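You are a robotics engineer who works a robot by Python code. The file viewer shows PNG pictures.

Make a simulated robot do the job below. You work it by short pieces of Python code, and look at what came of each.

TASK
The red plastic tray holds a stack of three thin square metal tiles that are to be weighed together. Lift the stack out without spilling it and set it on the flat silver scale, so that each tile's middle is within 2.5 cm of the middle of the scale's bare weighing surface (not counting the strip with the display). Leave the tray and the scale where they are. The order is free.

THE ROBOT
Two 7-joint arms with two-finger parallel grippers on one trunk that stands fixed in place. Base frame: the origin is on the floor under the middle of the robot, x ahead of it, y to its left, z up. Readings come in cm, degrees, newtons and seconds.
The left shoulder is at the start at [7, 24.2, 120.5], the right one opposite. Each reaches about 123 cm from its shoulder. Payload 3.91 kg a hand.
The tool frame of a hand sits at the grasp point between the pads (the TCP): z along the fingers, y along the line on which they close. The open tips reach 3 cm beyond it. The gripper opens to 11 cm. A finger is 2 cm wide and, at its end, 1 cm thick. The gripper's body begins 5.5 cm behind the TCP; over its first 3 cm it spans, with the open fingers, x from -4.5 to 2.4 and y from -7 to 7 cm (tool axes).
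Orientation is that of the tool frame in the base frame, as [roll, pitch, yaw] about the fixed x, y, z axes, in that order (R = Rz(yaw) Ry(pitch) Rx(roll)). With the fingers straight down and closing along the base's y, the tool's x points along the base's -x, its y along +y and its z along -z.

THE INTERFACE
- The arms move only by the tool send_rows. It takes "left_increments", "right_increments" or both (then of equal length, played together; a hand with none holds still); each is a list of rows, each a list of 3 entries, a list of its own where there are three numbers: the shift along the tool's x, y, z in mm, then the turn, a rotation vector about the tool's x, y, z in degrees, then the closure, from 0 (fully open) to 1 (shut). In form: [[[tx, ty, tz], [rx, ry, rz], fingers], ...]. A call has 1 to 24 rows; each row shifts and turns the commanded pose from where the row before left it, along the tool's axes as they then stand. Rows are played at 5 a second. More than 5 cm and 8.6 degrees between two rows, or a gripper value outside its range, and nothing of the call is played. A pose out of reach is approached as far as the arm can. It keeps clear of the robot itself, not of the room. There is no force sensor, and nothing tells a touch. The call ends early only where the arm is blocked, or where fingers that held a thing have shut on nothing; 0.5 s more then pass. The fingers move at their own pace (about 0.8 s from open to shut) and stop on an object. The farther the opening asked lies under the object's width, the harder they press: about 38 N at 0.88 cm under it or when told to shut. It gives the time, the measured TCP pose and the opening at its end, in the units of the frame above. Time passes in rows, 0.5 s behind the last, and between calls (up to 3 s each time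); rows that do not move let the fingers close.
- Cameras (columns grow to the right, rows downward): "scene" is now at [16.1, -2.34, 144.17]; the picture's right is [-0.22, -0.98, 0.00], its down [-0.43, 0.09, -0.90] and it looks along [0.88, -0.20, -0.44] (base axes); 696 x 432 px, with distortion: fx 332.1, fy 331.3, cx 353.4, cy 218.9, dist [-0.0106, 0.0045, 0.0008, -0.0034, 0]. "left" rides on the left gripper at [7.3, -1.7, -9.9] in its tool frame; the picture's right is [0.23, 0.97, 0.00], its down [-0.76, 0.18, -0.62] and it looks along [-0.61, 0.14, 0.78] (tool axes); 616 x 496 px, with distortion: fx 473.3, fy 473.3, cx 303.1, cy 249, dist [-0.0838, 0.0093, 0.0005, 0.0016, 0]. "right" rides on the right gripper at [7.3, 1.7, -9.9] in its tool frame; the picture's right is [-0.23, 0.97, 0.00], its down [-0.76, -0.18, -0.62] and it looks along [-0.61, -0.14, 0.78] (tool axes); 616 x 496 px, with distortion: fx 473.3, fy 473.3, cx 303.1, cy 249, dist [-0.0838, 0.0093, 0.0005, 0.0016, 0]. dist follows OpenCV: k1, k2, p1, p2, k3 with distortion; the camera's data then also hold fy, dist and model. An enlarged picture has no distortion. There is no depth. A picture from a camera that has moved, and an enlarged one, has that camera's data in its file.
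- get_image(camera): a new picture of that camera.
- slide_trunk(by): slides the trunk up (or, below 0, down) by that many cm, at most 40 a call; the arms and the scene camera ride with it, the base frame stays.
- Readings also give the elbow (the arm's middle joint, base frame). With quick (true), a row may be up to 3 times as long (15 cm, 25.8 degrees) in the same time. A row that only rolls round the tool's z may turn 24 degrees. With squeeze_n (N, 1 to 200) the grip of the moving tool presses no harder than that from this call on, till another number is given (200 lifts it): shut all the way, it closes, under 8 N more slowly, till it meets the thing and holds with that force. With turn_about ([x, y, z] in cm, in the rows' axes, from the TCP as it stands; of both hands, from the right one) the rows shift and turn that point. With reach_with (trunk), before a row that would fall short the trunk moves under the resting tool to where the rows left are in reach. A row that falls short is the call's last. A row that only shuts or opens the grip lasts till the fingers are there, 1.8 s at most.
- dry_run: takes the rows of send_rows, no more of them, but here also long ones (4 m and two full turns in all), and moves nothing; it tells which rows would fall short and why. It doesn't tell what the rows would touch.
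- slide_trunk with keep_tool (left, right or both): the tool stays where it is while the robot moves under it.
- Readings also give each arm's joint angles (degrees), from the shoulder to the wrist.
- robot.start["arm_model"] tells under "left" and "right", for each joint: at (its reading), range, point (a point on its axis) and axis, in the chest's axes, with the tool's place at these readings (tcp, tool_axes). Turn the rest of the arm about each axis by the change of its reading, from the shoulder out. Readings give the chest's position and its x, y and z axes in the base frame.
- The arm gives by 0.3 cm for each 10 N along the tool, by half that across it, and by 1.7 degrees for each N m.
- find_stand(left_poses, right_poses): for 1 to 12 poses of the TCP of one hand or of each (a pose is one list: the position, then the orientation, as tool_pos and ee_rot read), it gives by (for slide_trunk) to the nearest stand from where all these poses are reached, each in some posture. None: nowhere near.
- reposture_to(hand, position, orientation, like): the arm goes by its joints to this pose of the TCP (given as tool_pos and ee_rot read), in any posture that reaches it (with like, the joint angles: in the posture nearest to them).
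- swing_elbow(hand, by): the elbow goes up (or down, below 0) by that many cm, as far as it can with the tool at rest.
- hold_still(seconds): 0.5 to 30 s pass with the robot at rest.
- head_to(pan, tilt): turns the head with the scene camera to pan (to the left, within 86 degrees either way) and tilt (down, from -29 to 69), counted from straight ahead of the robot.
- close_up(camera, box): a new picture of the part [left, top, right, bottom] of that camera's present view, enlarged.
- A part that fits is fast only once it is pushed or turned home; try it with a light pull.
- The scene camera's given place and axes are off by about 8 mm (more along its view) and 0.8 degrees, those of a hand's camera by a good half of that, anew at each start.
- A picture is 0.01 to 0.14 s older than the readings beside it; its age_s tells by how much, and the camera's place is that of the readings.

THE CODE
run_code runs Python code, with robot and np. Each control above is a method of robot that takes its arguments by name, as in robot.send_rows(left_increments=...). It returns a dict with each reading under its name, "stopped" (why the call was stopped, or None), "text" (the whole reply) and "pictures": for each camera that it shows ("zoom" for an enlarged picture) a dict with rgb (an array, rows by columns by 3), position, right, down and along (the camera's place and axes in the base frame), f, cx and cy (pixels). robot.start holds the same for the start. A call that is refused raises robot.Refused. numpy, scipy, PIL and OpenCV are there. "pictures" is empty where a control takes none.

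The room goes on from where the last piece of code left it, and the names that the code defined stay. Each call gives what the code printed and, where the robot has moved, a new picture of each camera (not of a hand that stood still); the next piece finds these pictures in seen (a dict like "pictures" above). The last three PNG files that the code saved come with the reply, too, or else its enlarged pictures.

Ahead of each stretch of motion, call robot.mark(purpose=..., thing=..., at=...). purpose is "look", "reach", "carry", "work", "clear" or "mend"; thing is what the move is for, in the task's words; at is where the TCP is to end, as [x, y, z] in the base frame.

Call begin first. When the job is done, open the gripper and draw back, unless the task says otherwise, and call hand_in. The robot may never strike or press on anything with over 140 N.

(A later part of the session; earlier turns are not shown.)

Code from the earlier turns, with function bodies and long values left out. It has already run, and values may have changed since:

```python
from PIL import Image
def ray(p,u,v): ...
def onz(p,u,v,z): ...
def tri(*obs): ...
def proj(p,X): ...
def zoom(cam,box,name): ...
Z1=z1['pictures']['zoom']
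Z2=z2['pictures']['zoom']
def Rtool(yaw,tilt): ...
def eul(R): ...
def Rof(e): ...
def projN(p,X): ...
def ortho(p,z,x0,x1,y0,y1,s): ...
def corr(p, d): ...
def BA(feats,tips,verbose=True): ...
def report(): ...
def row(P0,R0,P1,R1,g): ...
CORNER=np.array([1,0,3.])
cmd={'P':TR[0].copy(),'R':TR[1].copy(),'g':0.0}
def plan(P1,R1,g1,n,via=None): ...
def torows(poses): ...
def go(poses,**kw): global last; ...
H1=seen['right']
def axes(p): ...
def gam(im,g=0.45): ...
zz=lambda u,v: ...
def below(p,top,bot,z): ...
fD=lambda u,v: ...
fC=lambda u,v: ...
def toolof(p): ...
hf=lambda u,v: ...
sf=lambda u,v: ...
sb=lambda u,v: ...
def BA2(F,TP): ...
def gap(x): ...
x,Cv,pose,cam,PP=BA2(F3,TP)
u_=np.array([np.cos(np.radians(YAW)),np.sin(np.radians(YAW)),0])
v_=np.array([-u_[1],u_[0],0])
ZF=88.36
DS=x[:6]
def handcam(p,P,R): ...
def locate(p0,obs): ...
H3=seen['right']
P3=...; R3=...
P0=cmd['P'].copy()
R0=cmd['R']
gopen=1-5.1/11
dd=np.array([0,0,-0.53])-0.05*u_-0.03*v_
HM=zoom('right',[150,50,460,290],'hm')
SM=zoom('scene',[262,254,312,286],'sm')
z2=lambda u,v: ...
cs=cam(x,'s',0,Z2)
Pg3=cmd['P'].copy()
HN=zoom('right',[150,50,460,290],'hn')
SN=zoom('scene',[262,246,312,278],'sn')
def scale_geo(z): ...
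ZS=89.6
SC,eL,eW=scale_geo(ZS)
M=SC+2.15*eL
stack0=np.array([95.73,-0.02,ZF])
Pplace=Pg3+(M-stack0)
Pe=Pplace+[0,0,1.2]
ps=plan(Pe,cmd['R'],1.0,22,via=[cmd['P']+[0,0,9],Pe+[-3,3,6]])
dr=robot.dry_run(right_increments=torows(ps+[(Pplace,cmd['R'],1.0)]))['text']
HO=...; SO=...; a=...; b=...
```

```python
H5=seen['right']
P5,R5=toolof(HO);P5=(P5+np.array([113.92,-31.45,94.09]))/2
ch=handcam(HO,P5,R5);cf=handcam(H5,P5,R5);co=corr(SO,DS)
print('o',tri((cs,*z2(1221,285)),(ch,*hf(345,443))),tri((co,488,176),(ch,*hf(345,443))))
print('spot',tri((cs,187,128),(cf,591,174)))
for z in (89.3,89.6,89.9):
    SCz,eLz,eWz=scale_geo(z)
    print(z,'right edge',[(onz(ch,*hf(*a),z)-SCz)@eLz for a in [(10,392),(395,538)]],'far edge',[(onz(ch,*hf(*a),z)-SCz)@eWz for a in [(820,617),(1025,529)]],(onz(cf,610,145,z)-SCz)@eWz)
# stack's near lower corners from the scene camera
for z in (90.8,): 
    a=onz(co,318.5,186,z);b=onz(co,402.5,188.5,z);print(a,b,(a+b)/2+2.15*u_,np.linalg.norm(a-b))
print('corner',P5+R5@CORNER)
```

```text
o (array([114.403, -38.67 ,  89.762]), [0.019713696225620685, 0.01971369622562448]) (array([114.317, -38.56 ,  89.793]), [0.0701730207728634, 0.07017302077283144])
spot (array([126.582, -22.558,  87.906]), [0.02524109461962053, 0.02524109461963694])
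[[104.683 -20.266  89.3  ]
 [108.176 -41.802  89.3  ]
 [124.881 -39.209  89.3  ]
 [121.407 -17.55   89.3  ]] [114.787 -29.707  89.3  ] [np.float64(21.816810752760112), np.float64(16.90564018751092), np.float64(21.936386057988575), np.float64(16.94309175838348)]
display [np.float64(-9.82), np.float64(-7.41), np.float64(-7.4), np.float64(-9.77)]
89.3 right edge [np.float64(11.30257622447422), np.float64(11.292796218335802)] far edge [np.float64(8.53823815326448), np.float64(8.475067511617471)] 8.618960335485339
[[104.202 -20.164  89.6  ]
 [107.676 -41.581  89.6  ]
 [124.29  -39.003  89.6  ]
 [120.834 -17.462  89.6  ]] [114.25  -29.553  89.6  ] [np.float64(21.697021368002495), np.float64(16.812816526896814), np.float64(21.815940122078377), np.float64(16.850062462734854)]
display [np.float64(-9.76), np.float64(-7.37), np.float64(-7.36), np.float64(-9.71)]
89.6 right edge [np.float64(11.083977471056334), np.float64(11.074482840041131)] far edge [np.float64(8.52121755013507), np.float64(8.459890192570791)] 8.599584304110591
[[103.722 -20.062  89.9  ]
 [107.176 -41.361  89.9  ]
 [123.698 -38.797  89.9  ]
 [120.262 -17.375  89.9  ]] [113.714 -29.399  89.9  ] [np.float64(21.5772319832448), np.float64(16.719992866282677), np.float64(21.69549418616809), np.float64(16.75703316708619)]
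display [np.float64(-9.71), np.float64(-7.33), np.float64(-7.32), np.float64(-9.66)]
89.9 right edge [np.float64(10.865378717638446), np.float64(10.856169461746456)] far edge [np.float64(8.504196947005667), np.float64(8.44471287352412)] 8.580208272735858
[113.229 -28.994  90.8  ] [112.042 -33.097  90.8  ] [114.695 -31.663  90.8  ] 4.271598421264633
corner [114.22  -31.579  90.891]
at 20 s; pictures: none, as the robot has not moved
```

```python
robot.mark(purpose='carry',thing='stack of three metal tiles',at=[113.65,-31.42,92.93])
r=go(plan(cmd['P']+[-0.27,0.06,-1.12],cmd['R'],1.0,5,via=[cmd['P']+[-0.27,0.06,-0.5]]))
HP=zoom('right',[100,30,460,300],'hp');SP=zoom('scene',[325,200,425,265],'sp')
a,b=toolof(HP);print(a,eul(b))
Image.fromarray(gam(HP['rgb'],0.8)).resize((1232,1000),Image.BICUBIC).save('hp.png')
```

```text
clock: 21.0
left_tool_pos: [61.45, 18.33, 116.18]
left_ee_rot: [180.0, -0.1, -179.9]
left_opening: 11.0
left_joint angles: [89.8, 50.3, -70.9, 124.0, 100.3, -105.7, 75.1]
left_elbow: [44.15, 63.44, 121.49]
right_tool_pos: [113.81, -31.49, 92.84]
right_ee_rot: [-179.7, 24.0, 163.4]
right_opening: 4.3
right_joint angles: [80.4, 24.5, -78.4, 45.8, 63.0, -70.0, 40.1]
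right_elbow: [57.15, -43.29, 112.73]
right joints allow a turn about the tool's z of: [140.0, -210.0]
trunk travel left (down, up): [-65.0, 29.0]
chest position: [1.29, 0.09, 120.39]
chest axes: [[0.9999, 0.0, -0.0108], [0.0, 1.0, -0.0008], [0.0108, 0.0008, 0.9999]]
head pan, tilt: [-12.6, 25.3]
stopped None cmd [113.853 -31.419  92.688] [-180.     24.    163.15]
[113.752 -31.473  92.807] [-179.754   23.975  163.345]
at 21 s; pictures: scene, right, sp.png, hp.png
```

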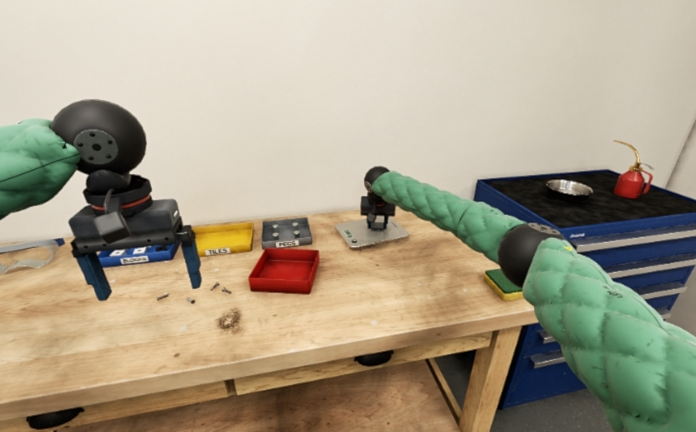

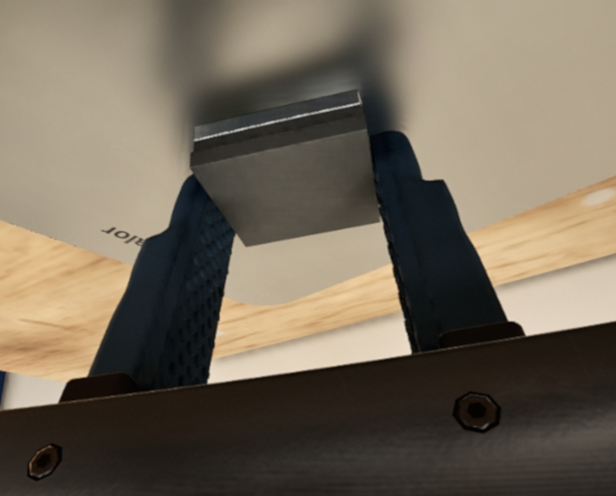

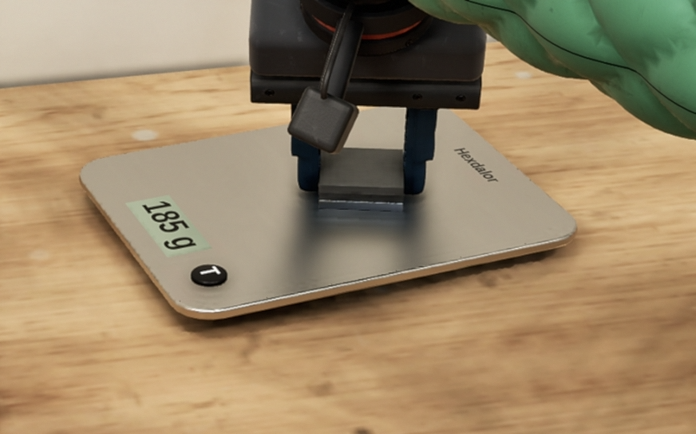

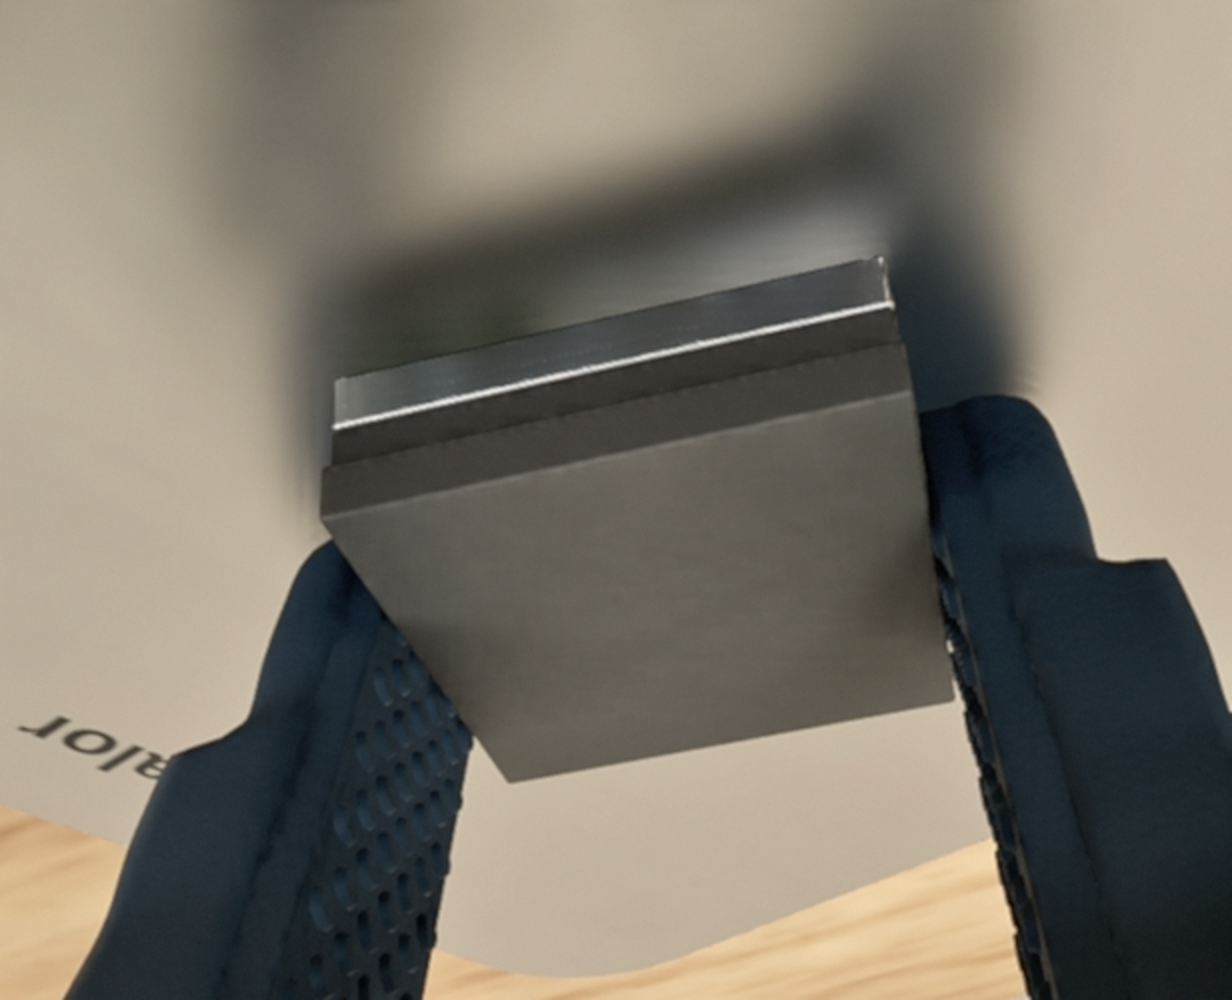

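```python
P0=cmd['P'].copy();R0=cmd['R']
Pe=P0+np.array([-14,0,16.])
robot.mark(purpose='clear',thing='stack of three metal tiles',at=[float(a) for a in Pe])
cmd['g']=0.45
ps=[(P0,R0,0.45)]+plan(Pe,R0,0.0,10,via=[P0+[-1,0.3,8]])
r=go(ps)
SQ=zoom('scene',[325,200,425,265],'sq');SR=zoom('scene',[235,235,335,305],'sr')
Image.fromarray(SQ['rgb'][80:340,70:590]).resize((1560,780),Image.BICUBIC).save('sq2.png')
```

```text
clock: 24.1
left_tool_pos: [61.48, 18.39, 116.1]
left_ee_rot: [179.9, -0.1, -180.0]
left_opening: 11.0
left_joint angles: [89.8, 50.3, -70.9, 123.9, 100.3, -105.7, 75.0]
left_elbow: [44.39, 63.47, 121.63]
right_tool_pos: [99.76, -31.51, 108.88]
right_ee_rot: [-179.7, 24.0, 163.3]
right_opening: 10.85
right_joint angles: [86.5, 40.8, -76.9, 79.8, 65.5, -85.8, 54.0]
right_elbow: [50.26, -57.08, 118.55]
right joints allow a turn about the tool's z of: [180.0, -230.0]
trunk travel left (down, up): [-65.0, 29.0]
chest position: [1.3, -0.11, 120.36]
chest axes: [[0.9999, 0.0, -0.0103], [0.0, 1.0, 0.0001], [0.0103, -0.0001, 0.9999]]
head pan, tilt: [-12.6, 25.3]
stopped None cmd [ 99.853 -31.419 108.688] [-180.     24.    163.15]
at 24 s; pictures: scene, right, sq.png, sr.png, sq2.png
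```

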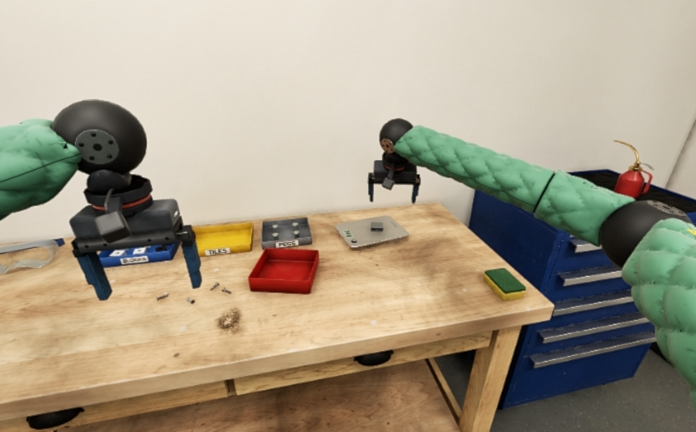

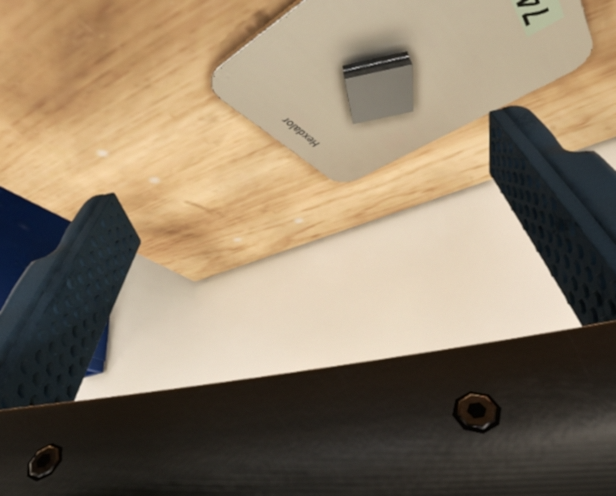

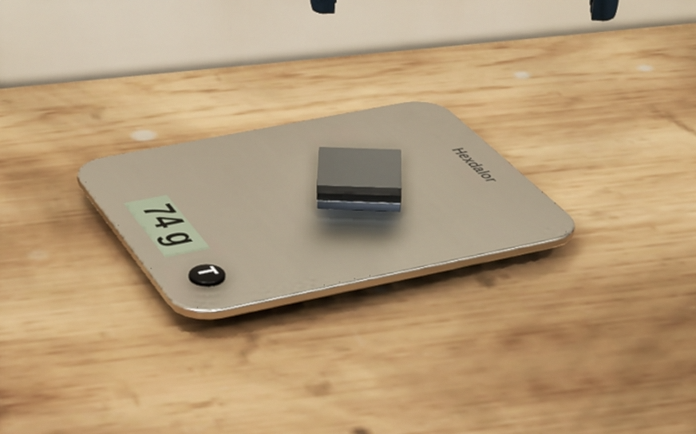

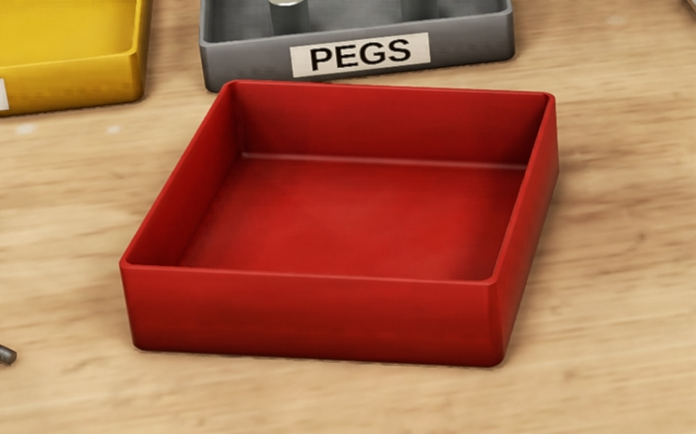

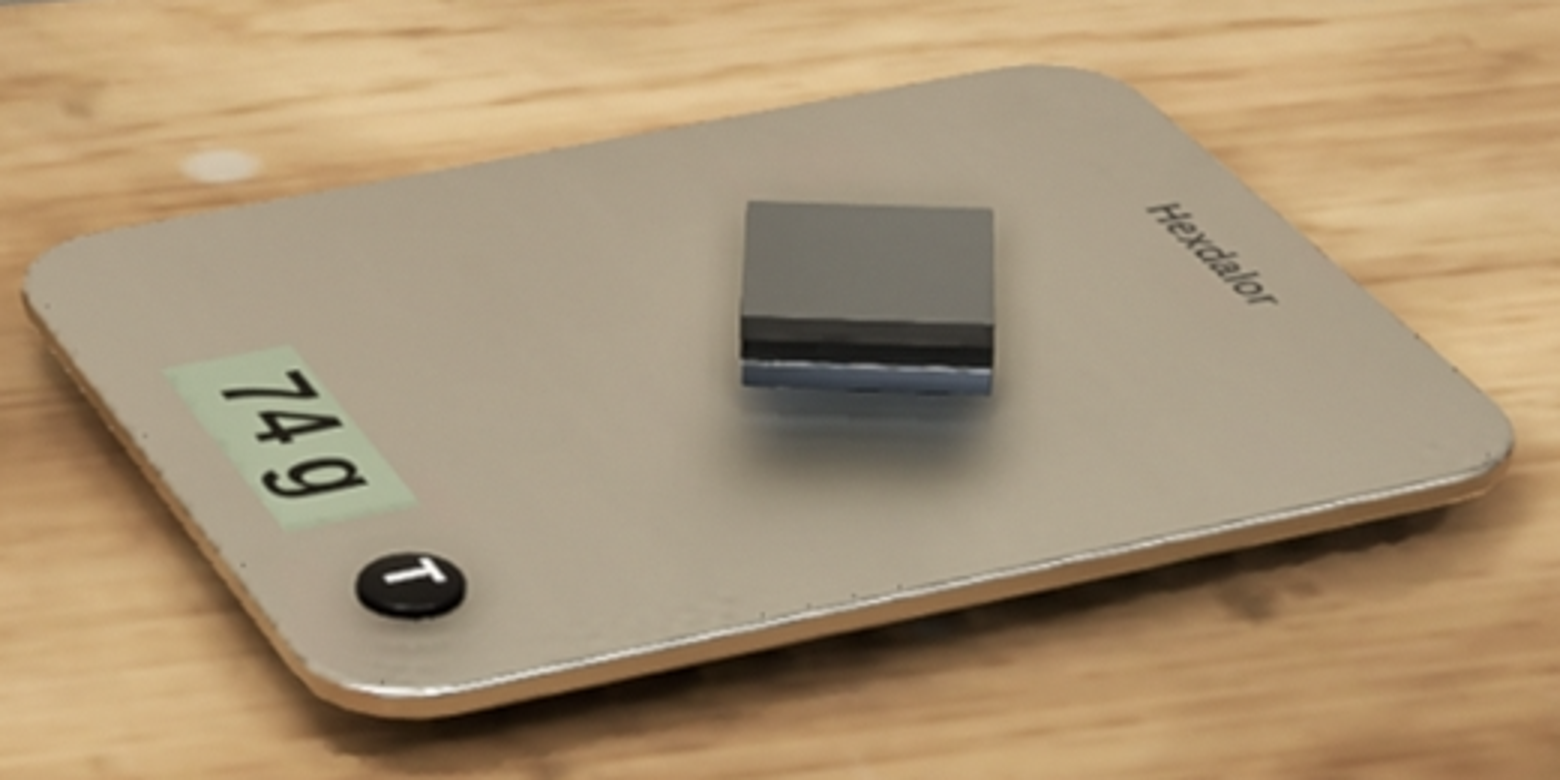

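```python
cq=corr(SQ,DS);sq=lambda u,v:(70+(u+.5)/3-.5,80+(v+.5)/3-.5)
SC,eL,eW=scale_geo(89.78);M=SC+2.1*eL
top=np.mean([onz(cq,*sq(*a),89.78+1.35) for a in [(748,201),(993,208),(994,324),(741,316)]],0)
bot=np.mean([onz(cq,*sq(*a),89.78) for a in [(742,386),(991,395)]],0)+2.15*u_
print('top off',(top-M)[:2],'bottom off',(bot-M)[:2])
print('scale button then/now',onz(cs,*z2(440,562),90),onz(cq,*sq(412,583),90))
print('tray corner then/now',onz(cam(x,'s',0,Z1),118,266,92.5),onz(corr(SR,DS),120,264,92.5))
```

```text
[[103.914 -20.103  89.78 ]
 [107.376 -41.449  89.78 ]
 [123.935 -38.879  89.78 ]
 [120.491 -17.41   89.78 ]] [113.929 -29.46   89.78 ] [np.float64(21.625147737147863), np.float64(16.757122330528325), np.float64(21.74367256053218), np.float64(16.794244885345645)]
display [np.float64(-9.73), np.float64(-7.35), np.float64(-7.34), np.float64(-9.68)]
top off [-0.019 -0.002] bottom off [-0.038 -0.014]
scale button then/now [107.125 -21.885  90.   ] [107.181 -21.885  90.   ]
tray corner then/now [90.884  9.528 92.5  ] [90.888  9.471 92.5  ]
at 24 s; pictures: none, as the robot has not moved
```

Request:
hand_in()

```text
Handed in.
```

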